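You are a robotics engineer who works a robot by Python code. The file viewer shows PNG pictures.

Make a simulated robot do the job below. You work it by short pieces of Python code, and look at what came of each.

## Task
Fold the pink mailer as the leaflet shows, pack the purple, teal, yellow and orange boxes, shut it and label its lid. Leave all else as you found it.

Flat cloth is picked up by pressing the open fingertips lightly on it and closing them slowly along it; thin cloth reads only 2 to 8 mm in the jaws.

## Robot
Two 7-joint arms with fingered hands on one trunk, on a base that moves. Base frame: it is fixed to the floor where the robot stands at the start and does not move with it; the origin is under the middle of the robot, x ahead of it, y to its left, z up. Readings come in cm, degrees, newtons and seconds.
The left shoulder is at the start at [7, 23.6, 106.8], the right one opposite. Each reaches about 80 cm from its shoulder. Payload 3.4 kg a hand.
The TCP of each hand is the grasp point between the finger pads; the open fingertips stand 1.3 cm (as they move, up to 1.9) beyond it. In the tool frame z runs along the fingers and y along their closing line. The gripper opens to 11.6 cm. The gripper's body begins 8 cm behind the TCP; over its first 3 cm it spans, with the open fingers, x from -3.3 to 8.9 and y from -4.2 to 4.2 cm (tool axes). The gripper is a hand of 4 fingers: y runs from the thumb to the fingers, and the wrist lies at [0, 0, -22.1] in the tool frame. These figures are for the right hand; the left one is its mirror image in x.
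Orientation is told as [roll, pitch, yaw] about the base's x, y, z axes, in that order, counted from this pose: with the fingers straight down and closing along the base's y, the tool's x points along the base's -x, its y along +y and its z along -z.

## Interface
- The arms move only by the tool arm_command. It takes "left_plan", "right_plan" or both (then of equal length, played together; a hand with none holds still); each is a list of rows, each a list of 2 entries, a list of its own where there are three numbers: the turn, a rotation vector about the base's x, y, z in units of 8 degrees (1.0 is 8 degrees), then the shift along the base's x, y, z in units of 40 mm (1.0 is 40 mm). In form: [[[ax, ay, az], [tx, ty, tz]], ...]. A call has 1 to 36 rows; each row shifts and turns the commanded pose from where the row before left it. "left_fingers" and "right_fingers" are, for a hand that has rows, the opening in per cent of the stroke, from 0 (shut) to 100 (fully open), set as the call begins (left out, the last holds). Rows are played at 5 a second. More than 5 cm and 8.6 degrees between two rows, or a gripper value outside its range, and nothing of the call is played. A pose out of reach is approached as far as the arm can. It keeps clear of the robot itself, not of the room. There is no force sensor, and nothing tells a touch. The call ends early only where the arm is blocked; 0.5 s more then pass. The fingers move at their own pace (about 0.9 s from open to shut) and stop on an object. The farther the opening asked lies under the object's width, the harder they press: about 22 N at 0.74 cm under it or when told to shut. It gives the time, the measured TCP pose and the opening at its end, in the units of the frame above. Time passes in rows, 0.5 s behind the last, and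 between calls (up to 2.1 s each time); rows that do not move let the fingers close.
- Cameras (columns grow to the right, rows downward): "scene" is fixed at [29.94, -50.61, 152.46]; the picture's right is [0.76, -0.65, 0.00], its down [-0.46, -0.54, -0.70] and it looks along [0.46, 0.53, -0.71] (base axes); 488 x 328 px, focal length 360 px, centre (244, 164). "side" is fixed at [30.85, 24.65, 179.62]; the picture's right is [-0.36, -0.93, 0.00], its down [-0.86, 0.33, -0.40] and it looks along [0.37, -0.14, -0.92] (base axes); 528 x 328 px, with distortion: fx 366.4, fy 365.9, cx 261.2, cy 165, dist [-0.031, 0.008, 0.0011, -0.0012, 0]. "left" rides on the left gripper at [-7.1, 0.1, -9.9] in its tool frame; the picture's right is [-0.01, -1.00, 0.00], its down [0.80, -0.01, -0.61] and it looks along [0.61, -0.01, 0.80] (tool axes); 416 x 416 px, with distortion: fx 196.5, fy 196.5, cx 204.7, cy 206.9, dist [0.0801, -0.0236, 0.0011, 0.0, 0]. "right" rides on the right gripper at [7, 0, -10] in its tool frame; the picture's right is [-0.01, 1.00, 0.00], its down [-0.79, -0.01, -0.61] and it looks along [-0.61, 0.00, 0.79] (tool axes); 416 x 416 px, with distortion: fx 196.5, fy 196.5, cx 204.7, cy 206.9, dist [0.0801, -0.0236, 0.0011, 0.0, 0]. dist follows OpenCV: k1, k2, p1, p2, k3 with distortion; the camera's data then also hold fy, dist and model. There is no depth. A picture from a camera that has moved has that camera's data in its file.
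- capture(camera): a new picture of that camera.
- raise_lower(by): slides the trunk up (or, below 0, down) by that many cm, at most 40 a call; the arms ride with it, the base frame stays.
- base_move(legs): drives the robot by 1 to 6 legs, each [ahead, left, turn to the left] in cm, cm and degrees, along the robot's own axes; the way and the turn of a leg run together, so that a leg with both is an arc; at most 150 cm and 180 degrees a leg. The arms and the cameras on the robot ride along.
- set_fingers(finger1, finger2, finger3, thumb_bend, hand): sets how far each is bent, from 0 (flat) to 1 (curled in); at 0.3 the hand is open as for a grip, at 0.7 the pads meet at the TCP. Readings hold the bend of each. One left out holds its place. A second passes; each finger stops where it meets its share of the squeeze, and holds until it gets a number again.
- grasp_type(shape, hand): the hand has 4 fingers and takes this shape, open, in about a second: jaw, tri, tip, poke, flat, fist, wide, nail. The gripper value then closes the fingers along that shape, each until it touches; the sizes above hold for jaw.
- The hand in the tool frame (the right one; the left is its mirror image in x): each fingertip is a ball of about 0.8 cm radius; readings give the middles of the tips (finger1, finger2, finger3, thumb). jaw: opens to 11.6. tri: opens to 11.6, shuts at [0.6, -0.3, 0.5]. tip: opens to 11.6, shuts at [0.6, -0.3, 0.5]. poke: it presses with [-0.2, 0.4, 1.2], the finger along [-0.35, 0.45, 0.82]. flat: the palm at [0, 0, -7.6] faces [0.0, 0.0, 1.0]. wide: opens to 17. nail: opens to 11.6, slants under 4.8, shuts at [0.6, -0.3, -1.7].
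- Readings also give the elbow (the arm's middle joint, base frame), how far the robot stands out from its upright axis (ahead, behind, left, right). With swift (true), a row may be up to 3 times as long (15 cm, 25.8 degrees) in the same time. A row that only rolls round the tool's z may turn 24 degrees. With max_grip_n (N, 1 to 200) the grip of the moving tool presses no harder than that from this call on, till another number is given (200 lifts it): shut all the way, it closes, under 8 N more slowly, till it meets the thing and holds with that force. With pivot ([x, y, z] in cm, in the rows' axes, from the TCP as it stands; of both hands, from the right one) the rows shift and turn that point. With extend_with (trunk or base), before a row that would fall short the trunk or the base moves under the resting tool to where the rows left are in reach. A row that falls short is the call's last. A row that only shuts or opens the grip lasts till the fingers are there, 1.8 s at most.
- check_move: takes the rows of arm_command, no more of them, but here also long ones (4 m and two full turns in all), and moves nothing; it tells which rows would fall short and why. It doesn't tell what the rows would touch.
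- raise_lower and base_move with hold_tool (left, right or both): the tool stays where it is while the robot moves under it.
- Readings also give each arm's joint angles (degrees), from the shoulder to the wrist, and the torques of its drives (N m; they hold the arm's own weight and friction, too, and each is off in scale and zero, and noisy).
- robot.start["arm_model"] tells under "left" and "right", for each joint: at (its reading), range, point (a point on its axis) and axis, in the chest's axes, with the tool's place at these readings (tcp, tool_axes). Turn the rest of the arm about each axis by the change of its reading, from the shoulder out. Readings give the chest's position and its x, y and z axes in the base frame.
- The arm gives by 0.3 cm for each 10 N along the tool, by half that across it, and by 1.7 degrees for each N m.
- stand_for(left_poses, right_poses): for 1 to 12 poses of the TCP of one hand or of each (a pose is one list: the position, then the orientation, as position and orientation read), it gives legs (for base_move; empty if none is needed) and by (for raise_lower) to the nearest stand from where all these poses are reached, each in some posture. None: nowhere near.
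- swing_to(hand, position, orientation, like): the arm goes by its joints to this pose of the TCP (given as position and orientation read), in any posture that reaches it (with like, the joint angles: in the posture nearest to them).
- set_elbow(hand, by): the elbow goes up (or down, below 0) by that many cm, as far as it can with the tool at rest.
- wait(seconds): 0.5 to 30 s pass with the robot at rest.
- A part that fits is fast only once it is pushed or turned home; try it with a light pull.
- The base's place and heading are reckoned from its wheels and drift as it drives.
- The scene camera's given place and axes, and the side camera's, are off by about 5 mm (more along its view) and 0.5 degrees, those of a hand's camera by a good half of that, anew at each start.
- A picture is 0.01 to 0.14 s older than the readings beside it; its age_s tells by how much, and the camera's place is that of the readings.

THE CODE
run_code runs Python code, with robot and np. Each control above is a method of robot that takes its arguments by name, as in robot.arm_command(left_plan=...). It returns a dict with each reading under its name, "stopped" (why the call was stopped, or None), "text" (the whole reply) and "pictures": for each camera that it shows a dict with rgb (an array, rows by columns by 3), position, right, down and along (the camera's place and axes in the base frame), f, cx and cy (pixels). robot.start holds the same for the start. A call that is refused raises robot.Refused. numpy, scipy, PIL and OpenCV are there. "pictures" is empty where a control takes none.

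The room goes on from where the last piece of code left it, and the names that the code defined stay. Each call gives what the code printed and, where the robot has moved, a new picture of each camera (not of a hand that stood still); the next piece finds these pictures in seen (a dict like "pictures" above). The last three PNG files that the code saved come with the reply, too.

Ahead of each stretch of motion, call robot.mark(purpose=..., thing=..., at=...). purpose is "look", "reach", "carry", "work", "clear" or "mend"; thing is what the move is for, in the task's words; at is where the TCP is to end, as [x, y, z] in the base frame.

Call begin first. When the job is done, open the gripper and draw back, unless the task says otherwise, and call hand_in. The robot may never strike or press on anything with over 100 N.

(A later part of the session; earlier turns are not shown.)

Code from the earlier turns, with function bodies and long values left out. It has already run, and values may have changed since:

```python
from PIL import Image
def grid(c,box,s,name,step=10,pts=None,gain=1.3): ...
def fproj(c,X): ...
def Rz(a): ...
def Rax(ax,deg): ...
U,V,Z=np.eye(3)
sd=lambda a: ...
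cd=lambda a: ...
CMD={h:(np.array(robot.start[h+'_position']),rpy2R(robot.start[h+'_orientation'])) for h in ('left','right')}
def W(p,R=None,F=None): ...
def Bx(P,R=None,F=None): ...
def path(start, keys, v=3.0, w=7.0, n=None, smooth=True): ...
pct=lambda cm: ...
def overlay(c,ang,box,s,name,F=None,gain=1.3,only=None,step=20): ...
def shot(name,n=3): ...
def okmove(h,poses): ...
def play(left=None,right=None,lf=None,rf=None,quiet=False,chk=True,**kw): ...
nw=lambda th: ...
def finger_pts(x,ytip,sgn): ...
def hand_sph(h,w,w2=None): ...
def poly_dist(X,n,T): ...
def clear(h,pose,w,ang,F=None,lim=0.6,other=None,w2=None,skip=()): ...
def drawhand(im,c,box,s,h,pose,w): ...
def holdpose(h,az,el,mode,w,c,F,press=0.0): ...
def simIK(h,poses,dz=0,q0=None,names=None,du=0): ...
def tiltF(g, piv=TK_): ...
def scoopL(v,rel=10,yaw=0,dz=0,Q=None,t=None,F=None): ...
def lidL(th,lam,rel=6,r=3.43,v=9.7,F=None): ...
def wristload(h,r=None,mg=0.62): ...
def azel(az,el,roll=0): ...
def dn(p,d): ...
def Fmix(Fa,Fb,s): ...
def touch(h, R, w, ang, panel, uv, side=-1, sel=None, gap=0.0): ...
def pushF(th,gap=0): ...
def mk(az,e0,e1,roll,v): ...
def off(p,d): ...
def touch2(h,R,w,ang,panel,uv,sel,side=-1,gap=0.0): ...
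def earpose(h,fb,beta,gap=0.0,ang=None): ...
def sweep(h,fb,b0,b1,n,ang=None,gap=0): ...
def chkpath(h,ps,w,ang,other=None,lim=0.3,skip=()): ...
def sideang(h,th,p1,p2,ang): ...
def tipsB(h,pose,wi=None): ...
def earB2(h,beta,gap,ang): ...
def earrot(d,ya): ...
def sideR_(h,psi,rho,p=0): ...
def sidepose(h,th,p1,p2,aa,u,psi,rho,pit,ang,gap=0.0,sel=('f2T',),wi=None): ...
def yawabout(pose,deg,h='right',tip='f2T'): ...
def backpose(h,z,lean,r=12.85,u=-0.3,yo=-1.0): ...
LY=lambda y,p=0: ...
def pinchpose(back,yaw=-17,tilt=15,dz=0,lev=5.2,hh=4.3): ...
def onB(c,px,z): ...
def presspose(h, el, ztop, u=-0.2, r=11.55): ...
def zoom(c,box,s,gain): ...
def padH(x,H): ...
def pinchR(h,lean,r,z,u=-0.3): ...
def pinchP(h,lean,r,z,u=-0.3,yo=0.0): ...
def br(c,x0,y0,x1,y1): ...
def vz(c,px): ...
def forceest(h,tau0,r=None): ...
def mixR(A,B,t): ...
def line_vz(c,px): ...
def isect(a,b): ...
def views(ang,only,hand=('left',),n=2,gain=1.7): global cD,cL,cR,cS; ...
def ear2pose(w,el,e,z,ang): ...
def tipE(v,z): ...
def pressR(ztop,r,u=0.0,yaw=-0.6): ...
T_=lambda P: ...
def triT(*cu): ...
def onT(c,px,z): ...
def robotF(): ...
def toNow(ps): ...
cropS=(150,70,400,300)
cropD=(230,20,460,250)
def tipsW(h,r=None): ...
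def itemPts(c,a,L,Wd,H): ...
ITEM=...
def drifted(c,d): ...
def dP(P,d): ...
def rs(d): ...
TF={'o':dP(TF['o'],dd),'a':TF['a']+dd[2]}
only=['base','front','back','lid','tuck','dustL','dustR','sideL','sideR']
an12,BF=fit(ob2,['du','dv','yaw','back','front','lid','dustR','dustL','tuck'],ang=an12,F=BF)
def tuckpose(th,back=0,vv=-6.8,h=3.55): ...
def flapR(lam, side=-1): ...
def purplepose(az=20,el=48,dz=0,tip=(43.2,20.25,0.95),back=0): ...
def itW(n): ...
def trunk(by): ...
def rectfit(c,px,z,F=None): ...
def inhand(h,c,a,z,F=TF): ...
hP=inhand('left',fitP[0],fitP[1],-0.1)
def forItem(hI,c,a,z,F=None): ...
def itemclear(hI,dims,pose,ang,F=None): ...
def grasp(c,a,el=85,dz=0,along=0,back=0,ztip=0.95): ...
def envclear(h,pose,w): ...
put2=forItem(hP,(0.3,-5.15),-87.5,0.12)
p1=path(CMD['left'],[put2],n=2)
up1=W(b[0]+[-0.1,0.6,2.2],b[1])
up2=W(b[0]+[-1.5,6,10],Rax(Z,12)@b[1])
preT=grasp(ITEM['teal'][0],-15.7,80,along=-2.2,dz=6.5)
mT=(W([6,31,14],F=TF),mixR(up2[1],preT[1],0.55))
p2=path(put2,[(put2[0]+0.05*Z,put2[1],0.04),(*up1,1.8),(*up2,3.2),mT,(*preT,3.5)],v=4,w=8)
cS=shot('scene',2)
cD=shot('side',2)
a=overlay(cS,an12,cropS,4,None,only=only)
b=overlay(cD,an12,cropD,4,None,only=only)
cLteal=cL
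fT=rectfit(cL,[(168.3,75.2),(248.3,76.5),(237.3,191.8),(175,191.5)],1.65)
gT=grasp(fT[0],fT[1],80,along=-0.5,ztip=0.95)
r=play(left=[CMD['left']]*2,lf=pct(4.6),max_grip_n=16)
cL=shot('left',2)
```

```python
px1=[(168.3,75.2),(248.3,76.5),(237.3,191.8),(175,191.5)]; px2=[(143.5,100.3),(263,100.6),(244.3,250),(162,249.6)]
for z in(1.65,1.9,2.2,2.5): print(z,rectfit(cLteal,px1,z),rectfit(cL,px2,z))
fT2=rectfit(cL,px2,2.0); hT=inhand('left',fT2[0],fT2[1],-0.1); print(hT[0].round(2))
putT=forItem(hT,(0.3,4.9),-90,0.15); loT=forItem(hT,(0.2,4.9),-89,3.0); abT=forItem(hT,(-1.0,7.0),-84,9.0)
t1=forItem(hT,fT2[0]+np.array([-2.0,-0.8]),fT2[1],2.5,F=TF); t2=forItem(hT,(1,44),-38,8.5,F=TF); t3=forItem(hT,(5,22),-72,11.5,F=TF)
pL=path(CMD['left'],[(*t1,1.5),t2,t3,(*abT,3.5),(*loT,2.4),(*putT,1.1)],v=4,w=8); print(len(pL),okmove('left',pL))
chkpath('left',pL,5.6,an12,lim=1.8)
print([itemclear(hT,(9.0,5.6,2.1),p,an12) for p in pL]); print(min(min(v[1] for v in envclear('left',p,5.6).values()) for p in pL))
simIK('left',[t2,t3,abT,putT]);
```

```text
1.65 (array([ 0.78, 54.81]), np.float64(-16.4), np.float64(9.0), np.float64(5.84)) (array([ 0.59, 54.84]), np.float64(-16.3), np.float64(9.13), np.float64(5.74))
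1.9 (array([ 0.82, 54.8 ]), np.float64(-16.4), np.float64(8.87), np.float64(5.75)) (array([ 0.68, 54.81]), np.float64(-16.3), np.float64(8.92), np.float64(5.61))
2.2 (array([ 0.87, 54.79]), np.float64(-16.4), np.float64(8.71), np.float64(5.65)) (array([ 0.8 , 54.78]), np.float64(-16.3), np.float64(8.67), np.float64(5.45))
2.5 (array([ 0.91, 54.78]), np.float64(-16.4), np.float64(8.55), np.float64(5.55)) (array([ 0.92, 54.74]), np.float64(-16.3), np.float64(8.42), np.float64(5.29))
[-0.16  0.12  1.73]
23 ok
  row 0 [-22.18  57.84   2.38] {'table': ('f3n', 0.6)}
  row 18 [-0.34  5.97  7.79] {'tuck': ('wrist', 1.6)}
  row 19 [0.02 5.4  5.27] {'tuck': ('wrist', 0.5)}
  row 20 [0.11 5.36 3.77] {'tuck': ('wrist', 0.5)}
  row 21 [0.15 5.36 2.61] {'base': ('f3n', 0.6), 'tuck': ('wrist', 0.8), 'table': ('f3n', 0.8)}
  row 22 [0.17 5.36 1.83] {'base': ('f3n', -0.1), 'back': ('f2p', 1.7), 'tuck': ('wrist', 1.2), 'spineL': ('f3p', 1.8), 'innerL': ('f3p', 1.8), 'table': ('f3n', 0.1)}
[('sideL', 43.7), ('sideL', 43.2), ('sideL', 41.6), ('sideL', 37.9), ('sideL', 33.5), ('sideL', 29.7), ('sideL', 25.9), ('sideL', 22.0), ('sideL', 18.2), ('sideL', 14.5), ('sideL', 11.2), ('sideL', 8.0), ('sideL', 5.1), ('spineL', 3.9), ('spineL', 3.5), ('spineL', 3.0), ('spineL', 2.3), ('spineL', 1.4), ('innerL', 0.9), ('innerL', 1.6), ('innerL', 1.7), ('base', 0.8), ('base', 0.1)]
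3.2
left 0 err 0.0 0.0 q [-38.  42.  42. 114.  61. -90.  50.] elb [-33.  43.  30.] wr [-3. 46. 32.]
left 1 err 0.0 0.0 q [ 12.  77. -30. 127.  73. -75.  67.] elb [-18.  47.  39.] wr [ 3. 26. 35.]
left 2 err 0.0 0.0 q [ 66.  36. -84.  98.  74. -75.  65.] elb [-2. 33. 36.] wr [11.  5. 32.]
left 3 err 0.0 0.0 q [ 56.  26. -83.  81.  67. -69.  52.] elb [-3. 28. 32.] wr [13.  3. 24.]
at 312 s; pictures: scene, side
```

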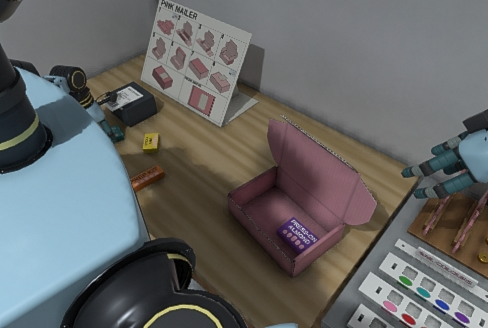

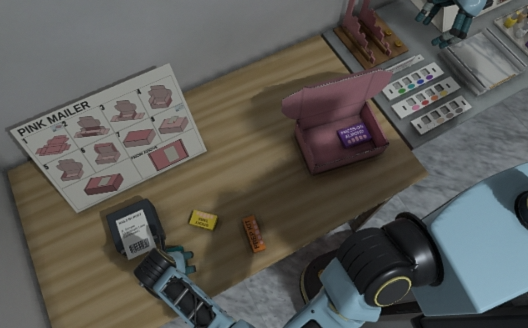

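```python
def leanI(hI,c,a,z,lean):
    P,R=forItem(hI,c,a,z); Pi=W(np.r_[c,z]); Q=Rax(Rz(BF['a'])@V,-lean); return Pi+Q@(P-Pi),Q@R
putT=leanI(hT,(0.1,4.8),-90,0.25,2.5); loT=leanI(hT,(0.2,4.8),-89,3.0,5); abT=leanI(hT,(-0.5,5.6),-85,9.3,5)
t3=leanI(hT,(-6,22),-65,11.0,2)
pL=path(CMD['left'],[(*t1,1.5),t2,t3,(*abT,3.5),(*loT,2.4),(*putT,1.1)],v=4,w=8); print(len(pL),okmove('left',pL))
chkpath('left',pL,5.6,an12,lim=1.8)
ic=[itemclear(hT,(8.9,5.6,2.1),p,an12) for p in pL]; print(ic)
bad=[(k,c) for p in pL for k,c in clear('left',p,5.6,an12,lim=1.0).items() if k not in('base','table')]; print(bad)
if not bad:
    robot.mark(purpose='carry',thing='teal box',at=[float(x) for x in putT[0].round(1)])
    r=play(left=pL)
    cS=shot('scene',2); cD=shot('side',2); cL=shot('left',2)
    a=overlay(cS,an12,cropS,4,None,only=only); b=overlay(cD,an12,cropD,4,None,only=only)
    Image.fromarray(np.hstack([a,b])).save('a.png')
    overlay(cL,an12,(0,0,416,416),2.4,'b.png',only=only+['innerR','innerL'],gain=1.7)
    print(Bx(tipsW('left')).round(2))
```

```text
23 ok
  row 0 [-22.18  57.84   2.38] {'table': ('f3n', 0.6)}
  row 20 [-0.08  5.26  3.88] {'base': ('f3n', 1.6), 'front': ('f3p', 1.4)}
  row 21 [-0.09  5.26  2.68] {'base': ('f3n', 0.5), 'front': ('f3p', 1.4), 'table': ('f3n', 0.7)}
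  row 22 [-0.1   5.26  1.92] {'base': ('f3n', -0.2), 'front': ('thp', 1.4), 'table': ('f3n', -0.0)}
[('sideL', 43.7), ('sideL', 43.2), ('sideL', 41.6), ('sideL', 37.9), ('sideL', 33.5), ('sideL', 29.7), ('sideL', 26.0), ('sideL', 22.1), ('sideL', 18.3), ('sideL', 14.6), ('sideL', 11.1), ('spineL', 8.0), ('sideL', 5.3), ('spineL', 3.8), ('sideL', 3.4), ('spineL', 3.0), ('spineL', 2.5), ('spineL', 2.2), ('innerL', 1.4), ('innerL', 1.7), ('innerL', 1.8), ('base', 0.7), ('base', 0.0)]
[]
t 317.2 stopped None
left box [-0.18  5.13  2.16] z [ 0.05 -0.17 -0.98] y [ 1.   -0.01  0.05] err [-0.08 -0.13  0.24] 0.4 open 5.07 q [ 32.  18. -50.  86.  41. -85.  42.] elb [-25.  28.  24.] tau [8.27, -1.32, 2.69, 3.37, 0.09, -0.17, 0.0]
right box [  8.06 -22.13  33.59] z [-0.    0.55 -0.84] y [-1.    0.01  0.01] err [ 0.06 -0.13  0.09] 0.5 open 6.47 q [ 88.  54. -76.  81. -64.  86.  31.] elb [-20. -46.  46.] tau [16.61, -0.34, 8.89, 0.35, 0.33, -0.11, -0.04]
[[ 3.26  3.13  2.16]
 [ 3.31  6.9   1.59]
 [-3.43  6.85  1.3 ]
 [-3.54  3.22  1.93]]
at 317 s; pictures: scene, left, side, a.png, b.png
```

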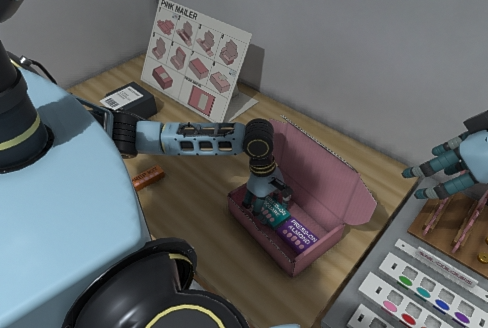

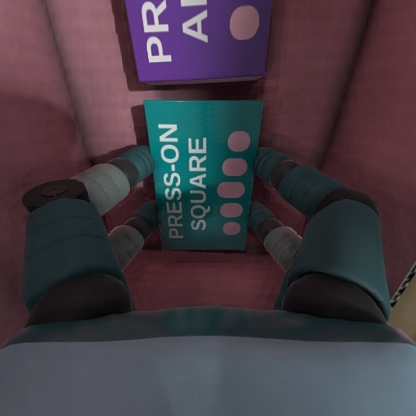

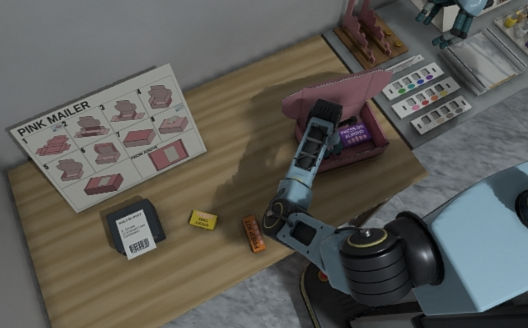

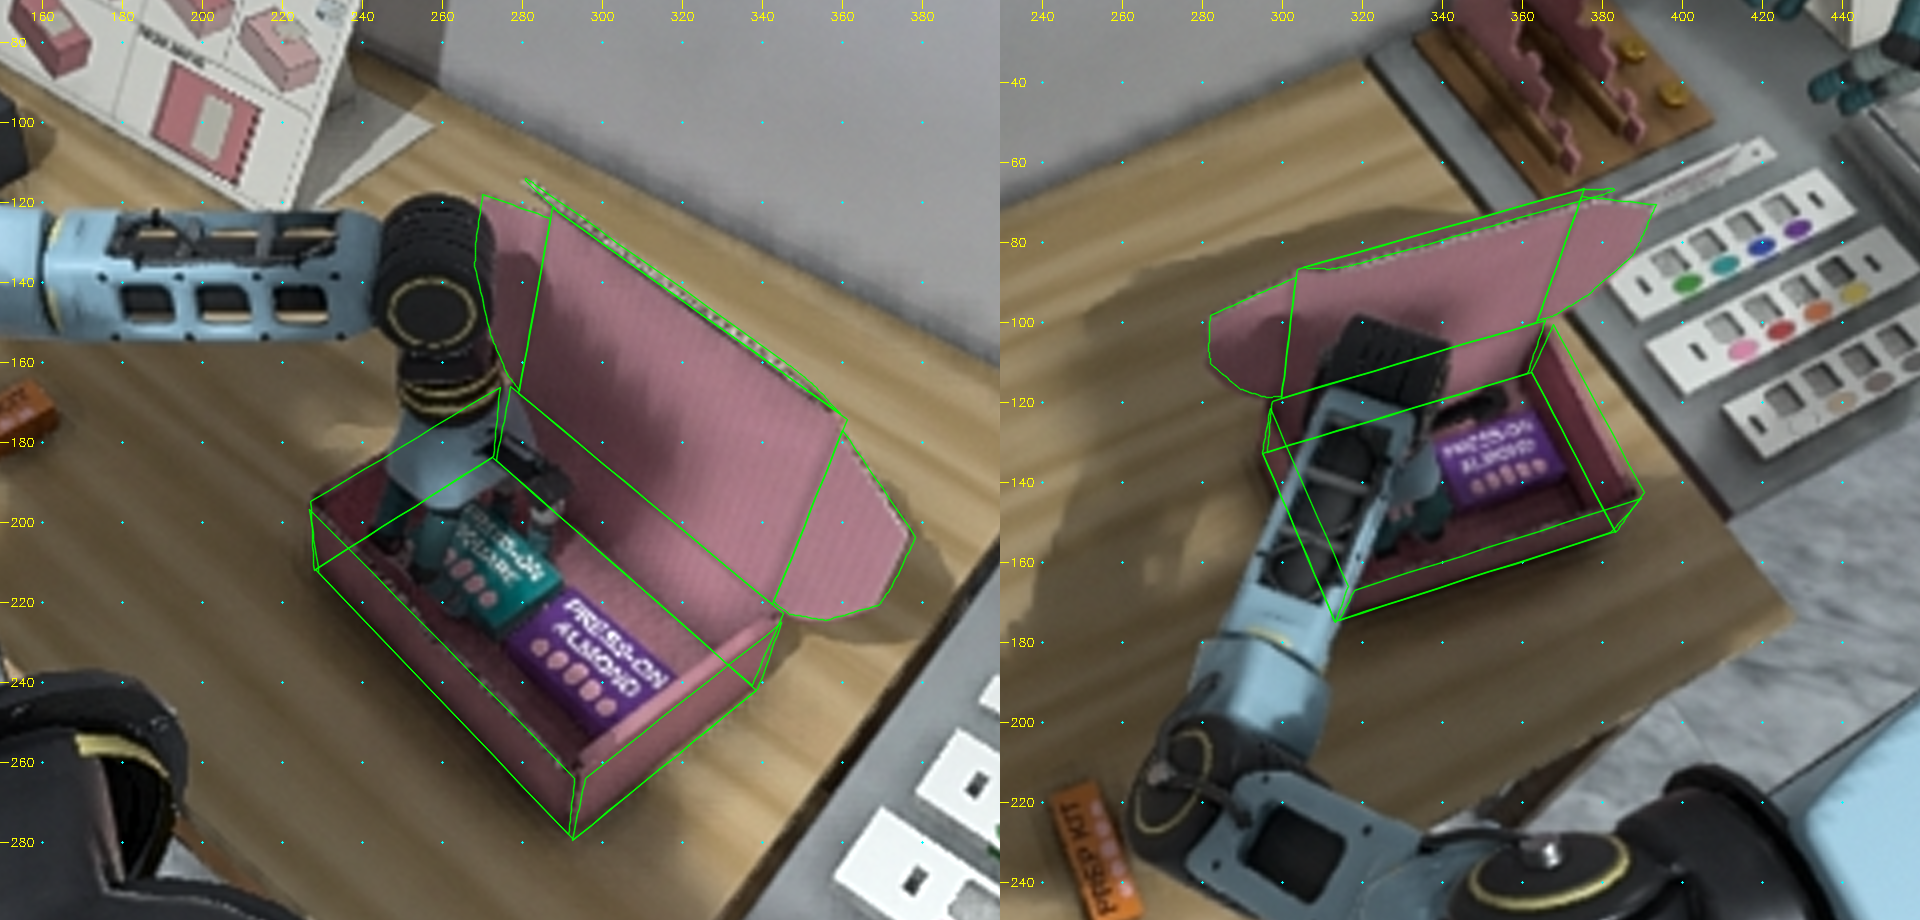

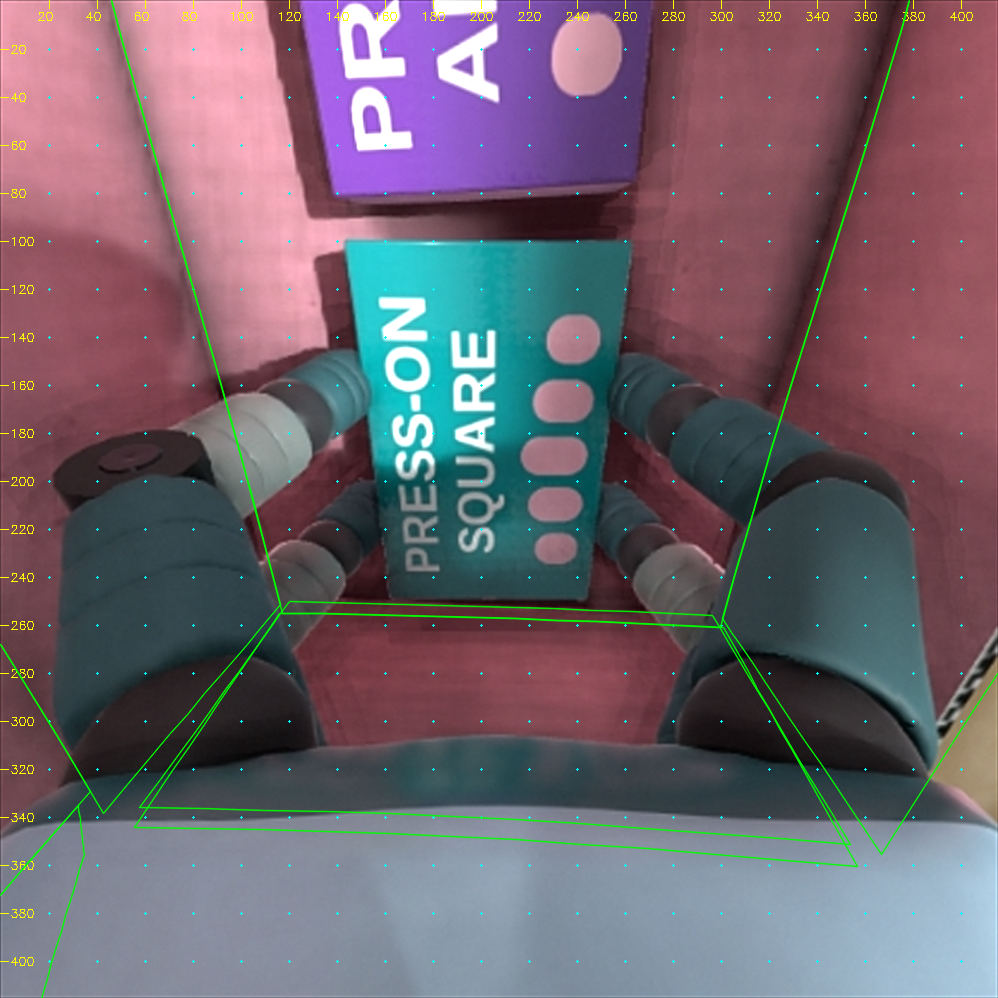

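```python
L0=CMD['left']; b=Bx(*L0)
k0=(L0[0]-0.2*Z,L0[1]); 
up1=leanI(hT,(0.1,4.9),-89,2.8,5); up2=leanI(hT,(-0.8,7.5),-92,9.0,5)
aY=46.5-180
gY=grasp(ITEM['yellow'][0],aY,90); preY=grasp(ITEM['yellow'][0],aY,90,dz=5.5)
mY=(W([7.5,26,12],F=TF),mixR(up2[1],preY[1],0.6))
p2=path(L0,[(*k0,0.15),(*up1,1.8),(*up2,3.2),mY,(*preY,3.5)],v=4,w=8); print(len(p2),okmove('left',p2+[gY]))
chkpath('left',p2,6.8,an12,lim=1.0); print(min(min(v[1] for v in envclear('left',p,6.8).values()) for p in p2+[gY]))
simIK('left',[up2,mY,preY,gY]);
bad=[(k,c) for p in p2 for k,c in clear('left',p,6.8,an12,lim=0.6).items() if k not in('base','table')]; print(bad)
if not bad:
    robot.mark(purpose='reach',thing='yellow box',at=[float(x) for x in gY[0].round(1)])
    r=play(left=p2,lf=pct(6.8))
    cS=shot('scene',2); cD=shot('side',2); cL=shot('left',2)
    a=overlay(cS,an12,cropS,4,None,only=only); b=overlay(cD,an12,cropD,4,None,only=only)
    Image.fromarray(np.hstack([a,b])).save('a.png')
    grid(cL,(0,0,416,416),2.4,'b.png',pts=fproj(cL,np.vstack([itW('orange'),itW('yellow')])),gain=1.5,step=20)
```

```text
17 ok
  row 0 [-0.1   5.26  1.73] {'base': ('f3T', -0.2), 'table': ('f3n', -0.1)}
  row 1 [-0.12  5.27  2.26] {'base': ('f3n', 0.1), 'table': ('f3n', 0.3)}
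5.8
left 0 err 0.0 0.0 q [ 63.  39. -81. 102.  68. -75.  58.] elb [-3. 34. 36.] wr [10.  6. 32.]
left 1 err 0.0 0.0 q [ 57.  79. -77. 117.  79. -72.  15.] elb [-15.  47.  42.] wr [ 7. 28. 34.]
left 2 err 0.0 0.0 q [ 43.  87. -71.  96.  84. -62. -25.] elb [-18.  48.  43.] wr [ 8. 43. 29.]
left 3 err 0.0 0.0 q [ 33.  80. -67.  89.  81. -57. -26.] elb [-17.  47.  40.] wr [ 8. 43. 24.]
[]
t 321.2 stopped None
left box [-10.57  47.52   6.77] z [-0.   -0.01 -1.  ] y [ 0.83 -0.56  0.  ] err [ 0.27  0.09 -0.18] 0.6 open 6.81 q [ -1.  82. -22.  96.  80. -68. -27.] elb [-39.  48.  41.] tau [5.79, 14.48, 4.96, 1.7, 0.11, -0.22, 0.11]
right box [  8.17 -22.02  33.5 ] z [ 0.    0.55 -0.84] y [-1.    0.01  0.  ] err [ 0.17 -0.02 -0.  ] 0.5 open 6.47 q [ 88.  54. -76.  81. -64.  86.  31.] elb [-20. -46.  46.] tau [17.44, -0.15, 8.91, 0.43, 0.33, -0.1, -0.01]
at 321 s; pictures: scene, left, side, a.png, b.png
```

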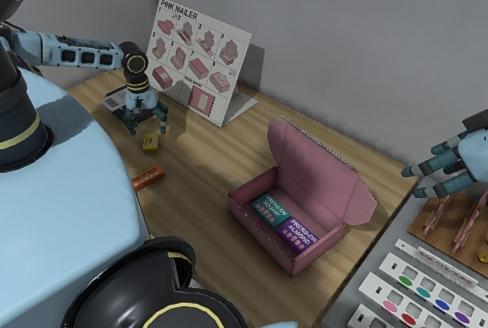

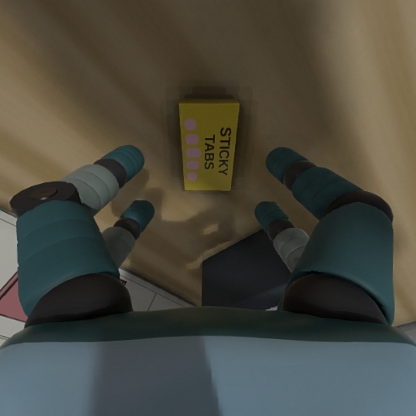

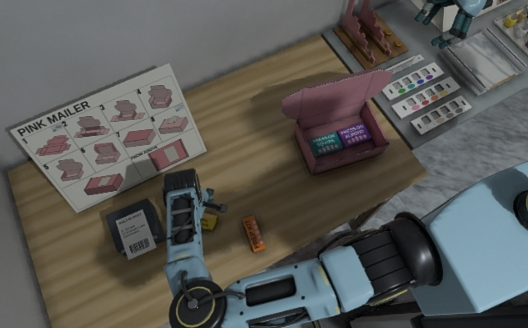

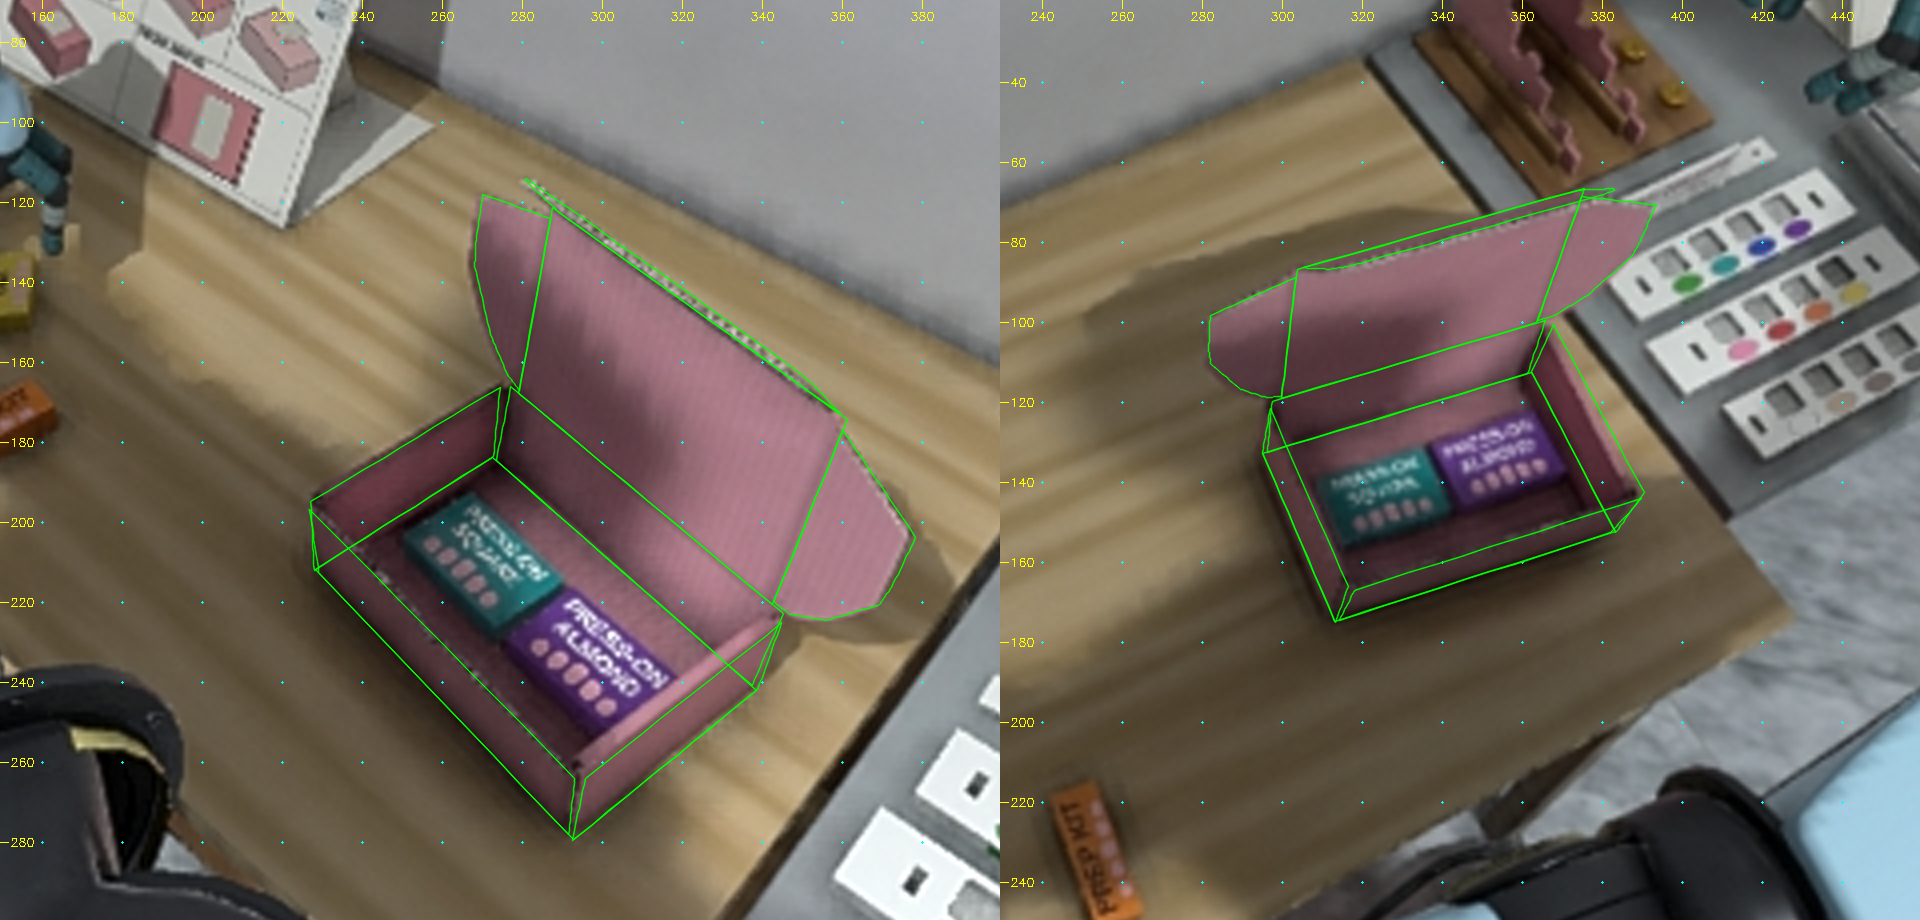

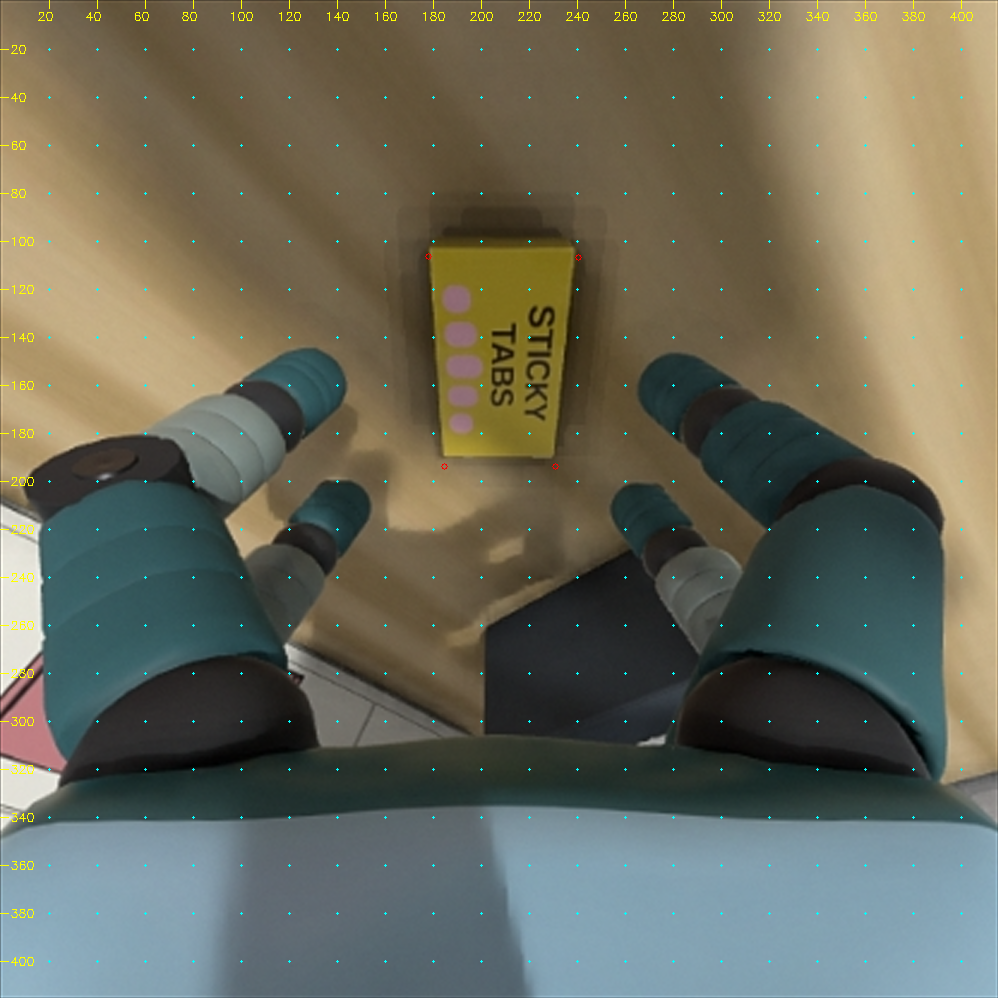

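```python
pxY1=[(178.6,102.3),(238.6,102.6),(230.3,190),(184,189.6)]; cLy=cL
fY=rectfit(cL,pxY1,1.35); print(fY)
aY=fY[1]-180
gY=grasp(fY[0],aY,90,ztip=0.9)
r=play(left=path(CMD['left'],[(*grasp(fY[0],aY,90,dz=2.0),2.2),(*gY,1.2)]),quiet=True)
print(Bx(tipsW('left'),F=TF).round(2))
r=play(left=[CMD['left']]*2,lf=pct(3.0),max_grip_n=16)
print(r['left_fingertips'])
cL=shot('left',2); grid(cL,(80,40,340,300),3.8,'b.png',gain=1.6,step=10)
```

```text
(array([ 8.18, 42.44]), np.float64(46.3), np.float64(7.11), np.float64(4.22))
[[10.11 38.    0.86]
 [12.74 40.84  1.  ]
 [ 6.58 46.63  0.86]
 [ 3.96 43.87  0.95]]
t 323.8 stopped None
left box [-10.86  47.11   1.4 ] z [-0.   -0.01 -1.  ] y [ 0.83 -0.56  0.  ] err [ 0.11 -0.03 -0.  ] 0.4 open 3.78 q [  1.  73. -26.  90.  72. -66. -29.] elb [-39.  47.  37.] tau [5.99, 12.87, 4.38, 1.81, 0.07, -0.12, 0.09]
right box [  8.18 -22.02  33.49] z [ 0.    0.55 -0.84] y [-1.    0.01  0.  ] err [ 0.18 -0.02 -0.01] 0.5 open 6.47 q [ 88.  54. -76.  81. -64.  86.  31.] elb [-20. -46.  46.] tau [17.32, 0.54, 9.07, 0.54, 0.32, -0.15, 0.0]
[[-1.85, 2.59, 0.39], [1.92, 2.6, 0.44], [1.87, -2.61, 0.44], [-1.86, -2.45, 0.4]]
at 324 s; pictures: scene, left, side, b.png
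```

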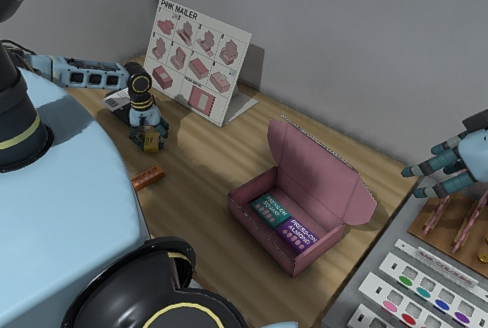

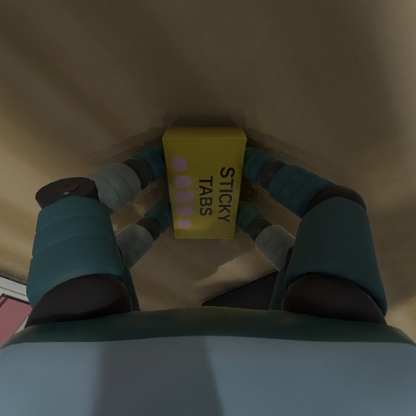

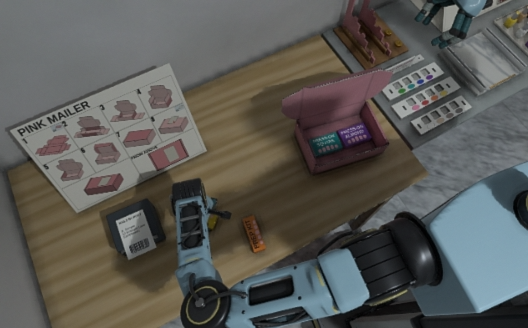

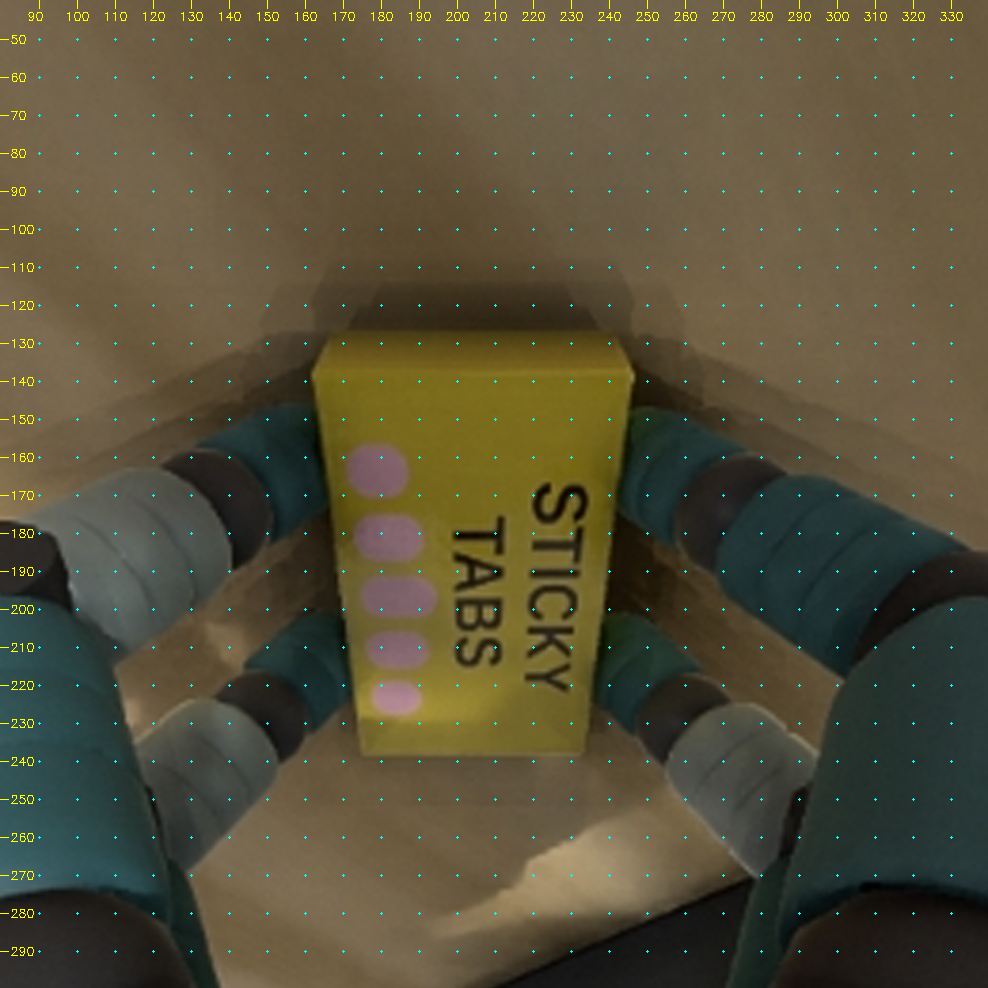

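```python
fY2=rectfit(cL,[(162,137.5),(246.2,137.3),(233.3,238),(174.8,238.3)],1.7); print(fY2)
hY=inhand('left',fY2[0],fY2[1]-180,-0.1); print(hY[0].round(2))
putY=leanI(hY,(0.1,-4.8),-90,2.25,3.5); loY=leanI(hY,(0.0,-4.7),-90,4.6,6); abY=leanI(hY,(-0.8,-1.0),-92,9.5,7)
y1=forItem(hY,fY2[0]+np.array([-0.2,-1.0]),fY2[1]-180,3.5,F=TF); y2=leanI(hY,(-6,22),-104,11,3)
pL=path(CMD['left'],[(*y1,2.0),y2,(*abY,3.8),(*loY,2.4),(*putY,1.1)],v=4.2,w=8); print(len(pL),okmove('left',pL))
chkpath('left',pL,4.2,an12,lim=1.8,other=(CMD['right'],6.5))
print([itemclear(hY,(7.1,4.2,1.8),p,an12) for p in pL])
bad=[(k,c) for p in pL for k,c in clear('left',p,4.2,an12,lim=1.0).items() if k not in('base','table')]; print(bad)
if not bad:
    robot.mark(purpose='carry',thing='yellow box',at=[float(x) for x in putY[0].round(1)])
    r=play(left=pL)
    cS=shot('scene',2); cD=shot('side',2); cL=shot('left',2)
    a=overlay(cS,an12,cropS,4,None,only=only); b=overlay(cD,an12,cropD,4,None,only=only)
    Image.fromarray(np.hstack([a,b])).save('a.png')
    overlay(cL,an12,(0,0,416,416),2.4,'b.png',only=only+['innerR','innerL'],gain=1.7)
    print(Bx(tipsW('left')).round(2))
```

```text
(array([ 8.47, 42.2 ]), np.float64(46.5), np.float64(6.92), np.float64(4.05))
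[-0.    0.27  1.5 ]
20 ok
  row 19 [-0.26 -4.79  3.73] {'front': ('thp', 1.6)}
[('sideL', 30.7), ('sideL', 29.9), ('sideL', 28.2), ('sideL', 25.1), ('sideL', 21.1), ('sideL', 16.7), ('spineL', 12.4), ('sideL', 8.6), ('sideL', 5.7), ('sideL', 3.8), ('spineL', 3.5), ('spineL', 3.4), ('spineL', 4.3), ('front', 5.2), ('front', 5.6), ('spineR', 4.9), ('innerR', 3.3), ('innerR', 2.8), ('innerR', 2.8), ('base', 2.0)]
[]
t 329.0 stopped None
left box [-0.34 -4.86  3.72] z [ 0.07 -0.01 -1.  ] y [ 1.   -0.01  0.07] err [-0.08 -0.07 -0.01] 0.5 open 3.8 q [ 39.  -2. -58.  72.  29. -92.  52.] elb [-22.  19.  26.] tau [8.8, -5.96, 2.26, 5.53, 0.03, 0.03, 0.04]
right box [  8.1  -22.16  33.48] z [-0.    0.55 -0.84] y [-1.    0.    0.01] err [ 0.1  -0.16 -0.02] 0.5 open 6.47 q [ 88.  54. -76.  81. -64.  86.  31.] elb [-20. -46.  46.] tau [17.3, 0.24, 9.02, 0.57, 0.33, -0.13, 0.0]
[[ 2.24 -6.74  3.52]
 [ 2.31 -2.98  3.44]
 [-2.83 -2.89  3.14]
 [-2.79 -6.69  3.17]]
at 329 s; pictures: scene, left, side, a.png, b.png
```

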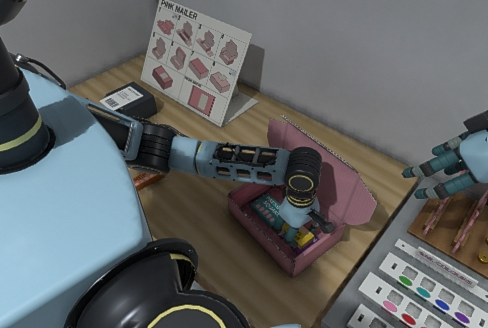

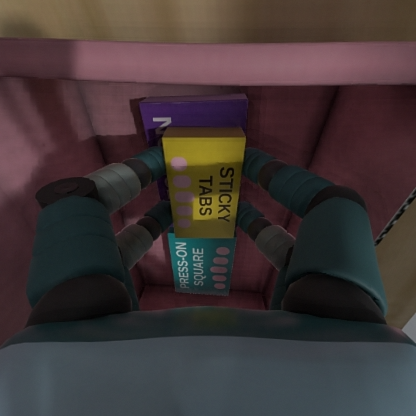

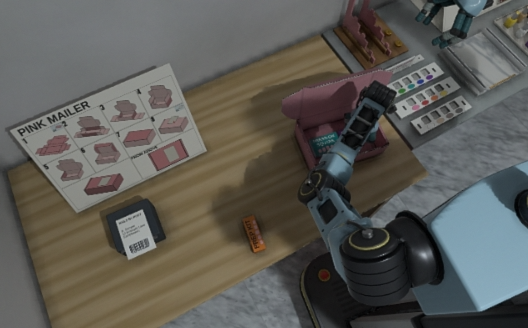

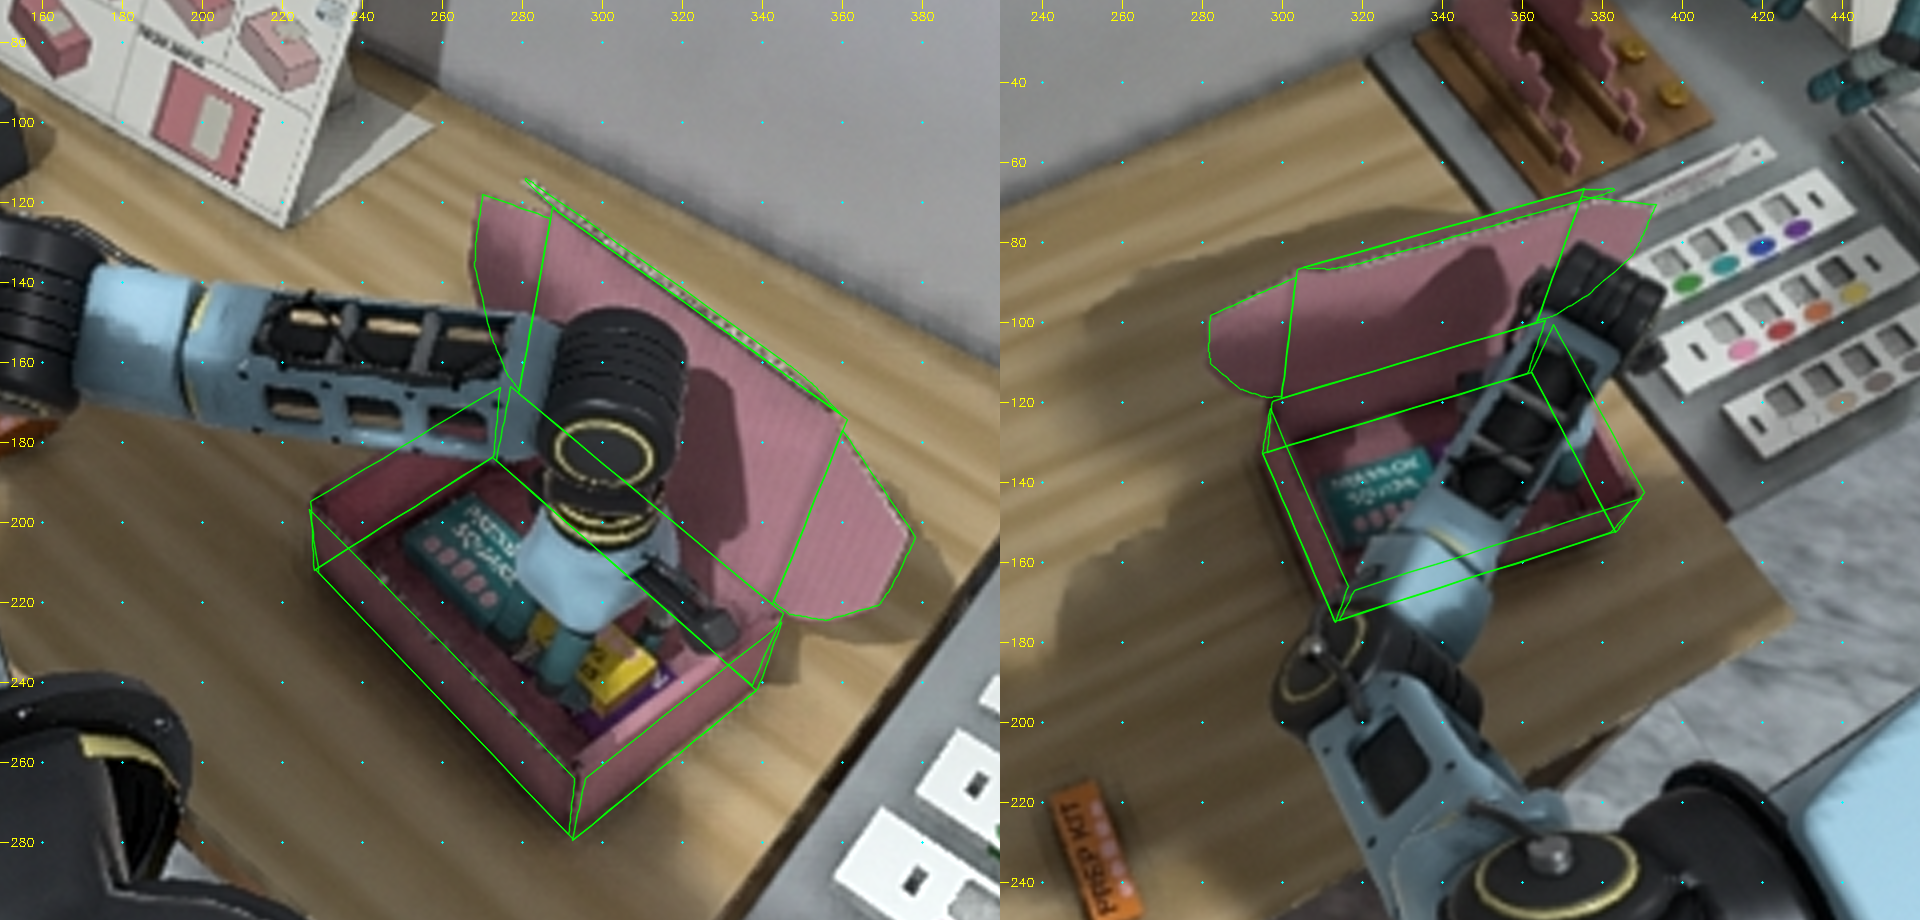

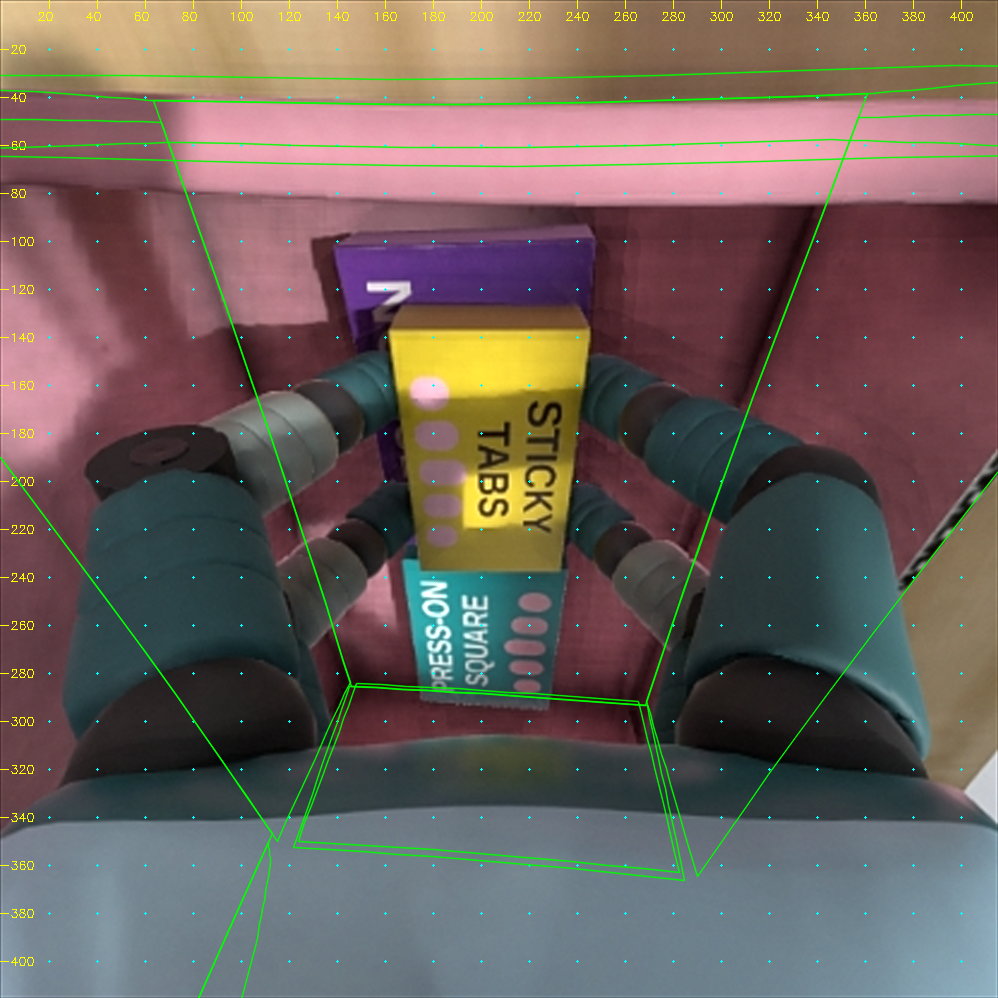

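```python
L0=CMD['left']
up1=leanI(hY,(0.2,-4.6),-90,4.6,6); up2=leanI(hY,(-0.9,-1.5),-86,9.0,7)
aO=-8.5
gO=grasp(ITEM['orange'][0],aO,86); preO=grasp(ITEM['orange'][0],aO,86,dz=5.5)
mO=(W([5,17,12],F=TF),mixR(up2[1],preO[1],0.55))
p2=path(L0,[(L0[0]+0.02*Z,L0[1],0.02),(*up1,1.8),(*up2,3.2),mO,(*preO,3.5)],v=4,w=8); print(len(p2),okmove('left',p2+[gO]))
chkpath('left',p2,5.8,an12,lim=1.5)
bad=[(k,c) for p in p2 for k,c in clear('left',p,5.8,an12,lim=0.6).items() if k not in('base','table')]; print(bad)
if not bad:
    robot.mark(purpose='reach',thing='orange box',at=[float(x) for x in gO[0].round(1)])
    r=play(left=p2,lf=pct(5.8))
    cS=shot('scene',2); cD=shot('side',2); cL=shot('left',2)
    a=overlay(cS,an12,cropS,4,None,only=only); b=overlay(cD,an12,cropD,4,None,only=only)
    Image.fromarray(np.hstack([a,b])).save('a.png')
    grid(cL,(0,0,416,416),2.4,'b.png',pts=fproj(cL,itW('orange')),gain=1.5,step=20)
```

```text
16 ok
  row 0 [-0.26 -4.79  3.75] {'front': ('thp', 1.4)}
[]
t 333.7 stopped None
left box [-19.41  35.08   7.06] z [ 0.07  0.   -1.  ] y [-0.01  1.    0.  ] err [-0.18  0.11  0.11] 0.5 open 5.75 q [-46.  55.  20. 132.  50. -82. 113.] elb [-50.  44.  33.] tau [2.2, 7.06, 3.35, 3.92, -0.03, -0.02, 0.13]
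right box [  8.1  -22.12  33.55] z [-0.01  0.55 -0.84] y [-1.    0.    0.01] err [ 0.1  -0.12  0.05] 0.6 open 6.47 q [ 88.  54. -76.  81. -64.  86.  31.] elb [-19. -46.  46.] tau [17.76, 0.1, 8.97, 0.69, 0.32, -0.14, 0.02]
at 334 s; pictures: scene, left, side, a.png, b.png
```

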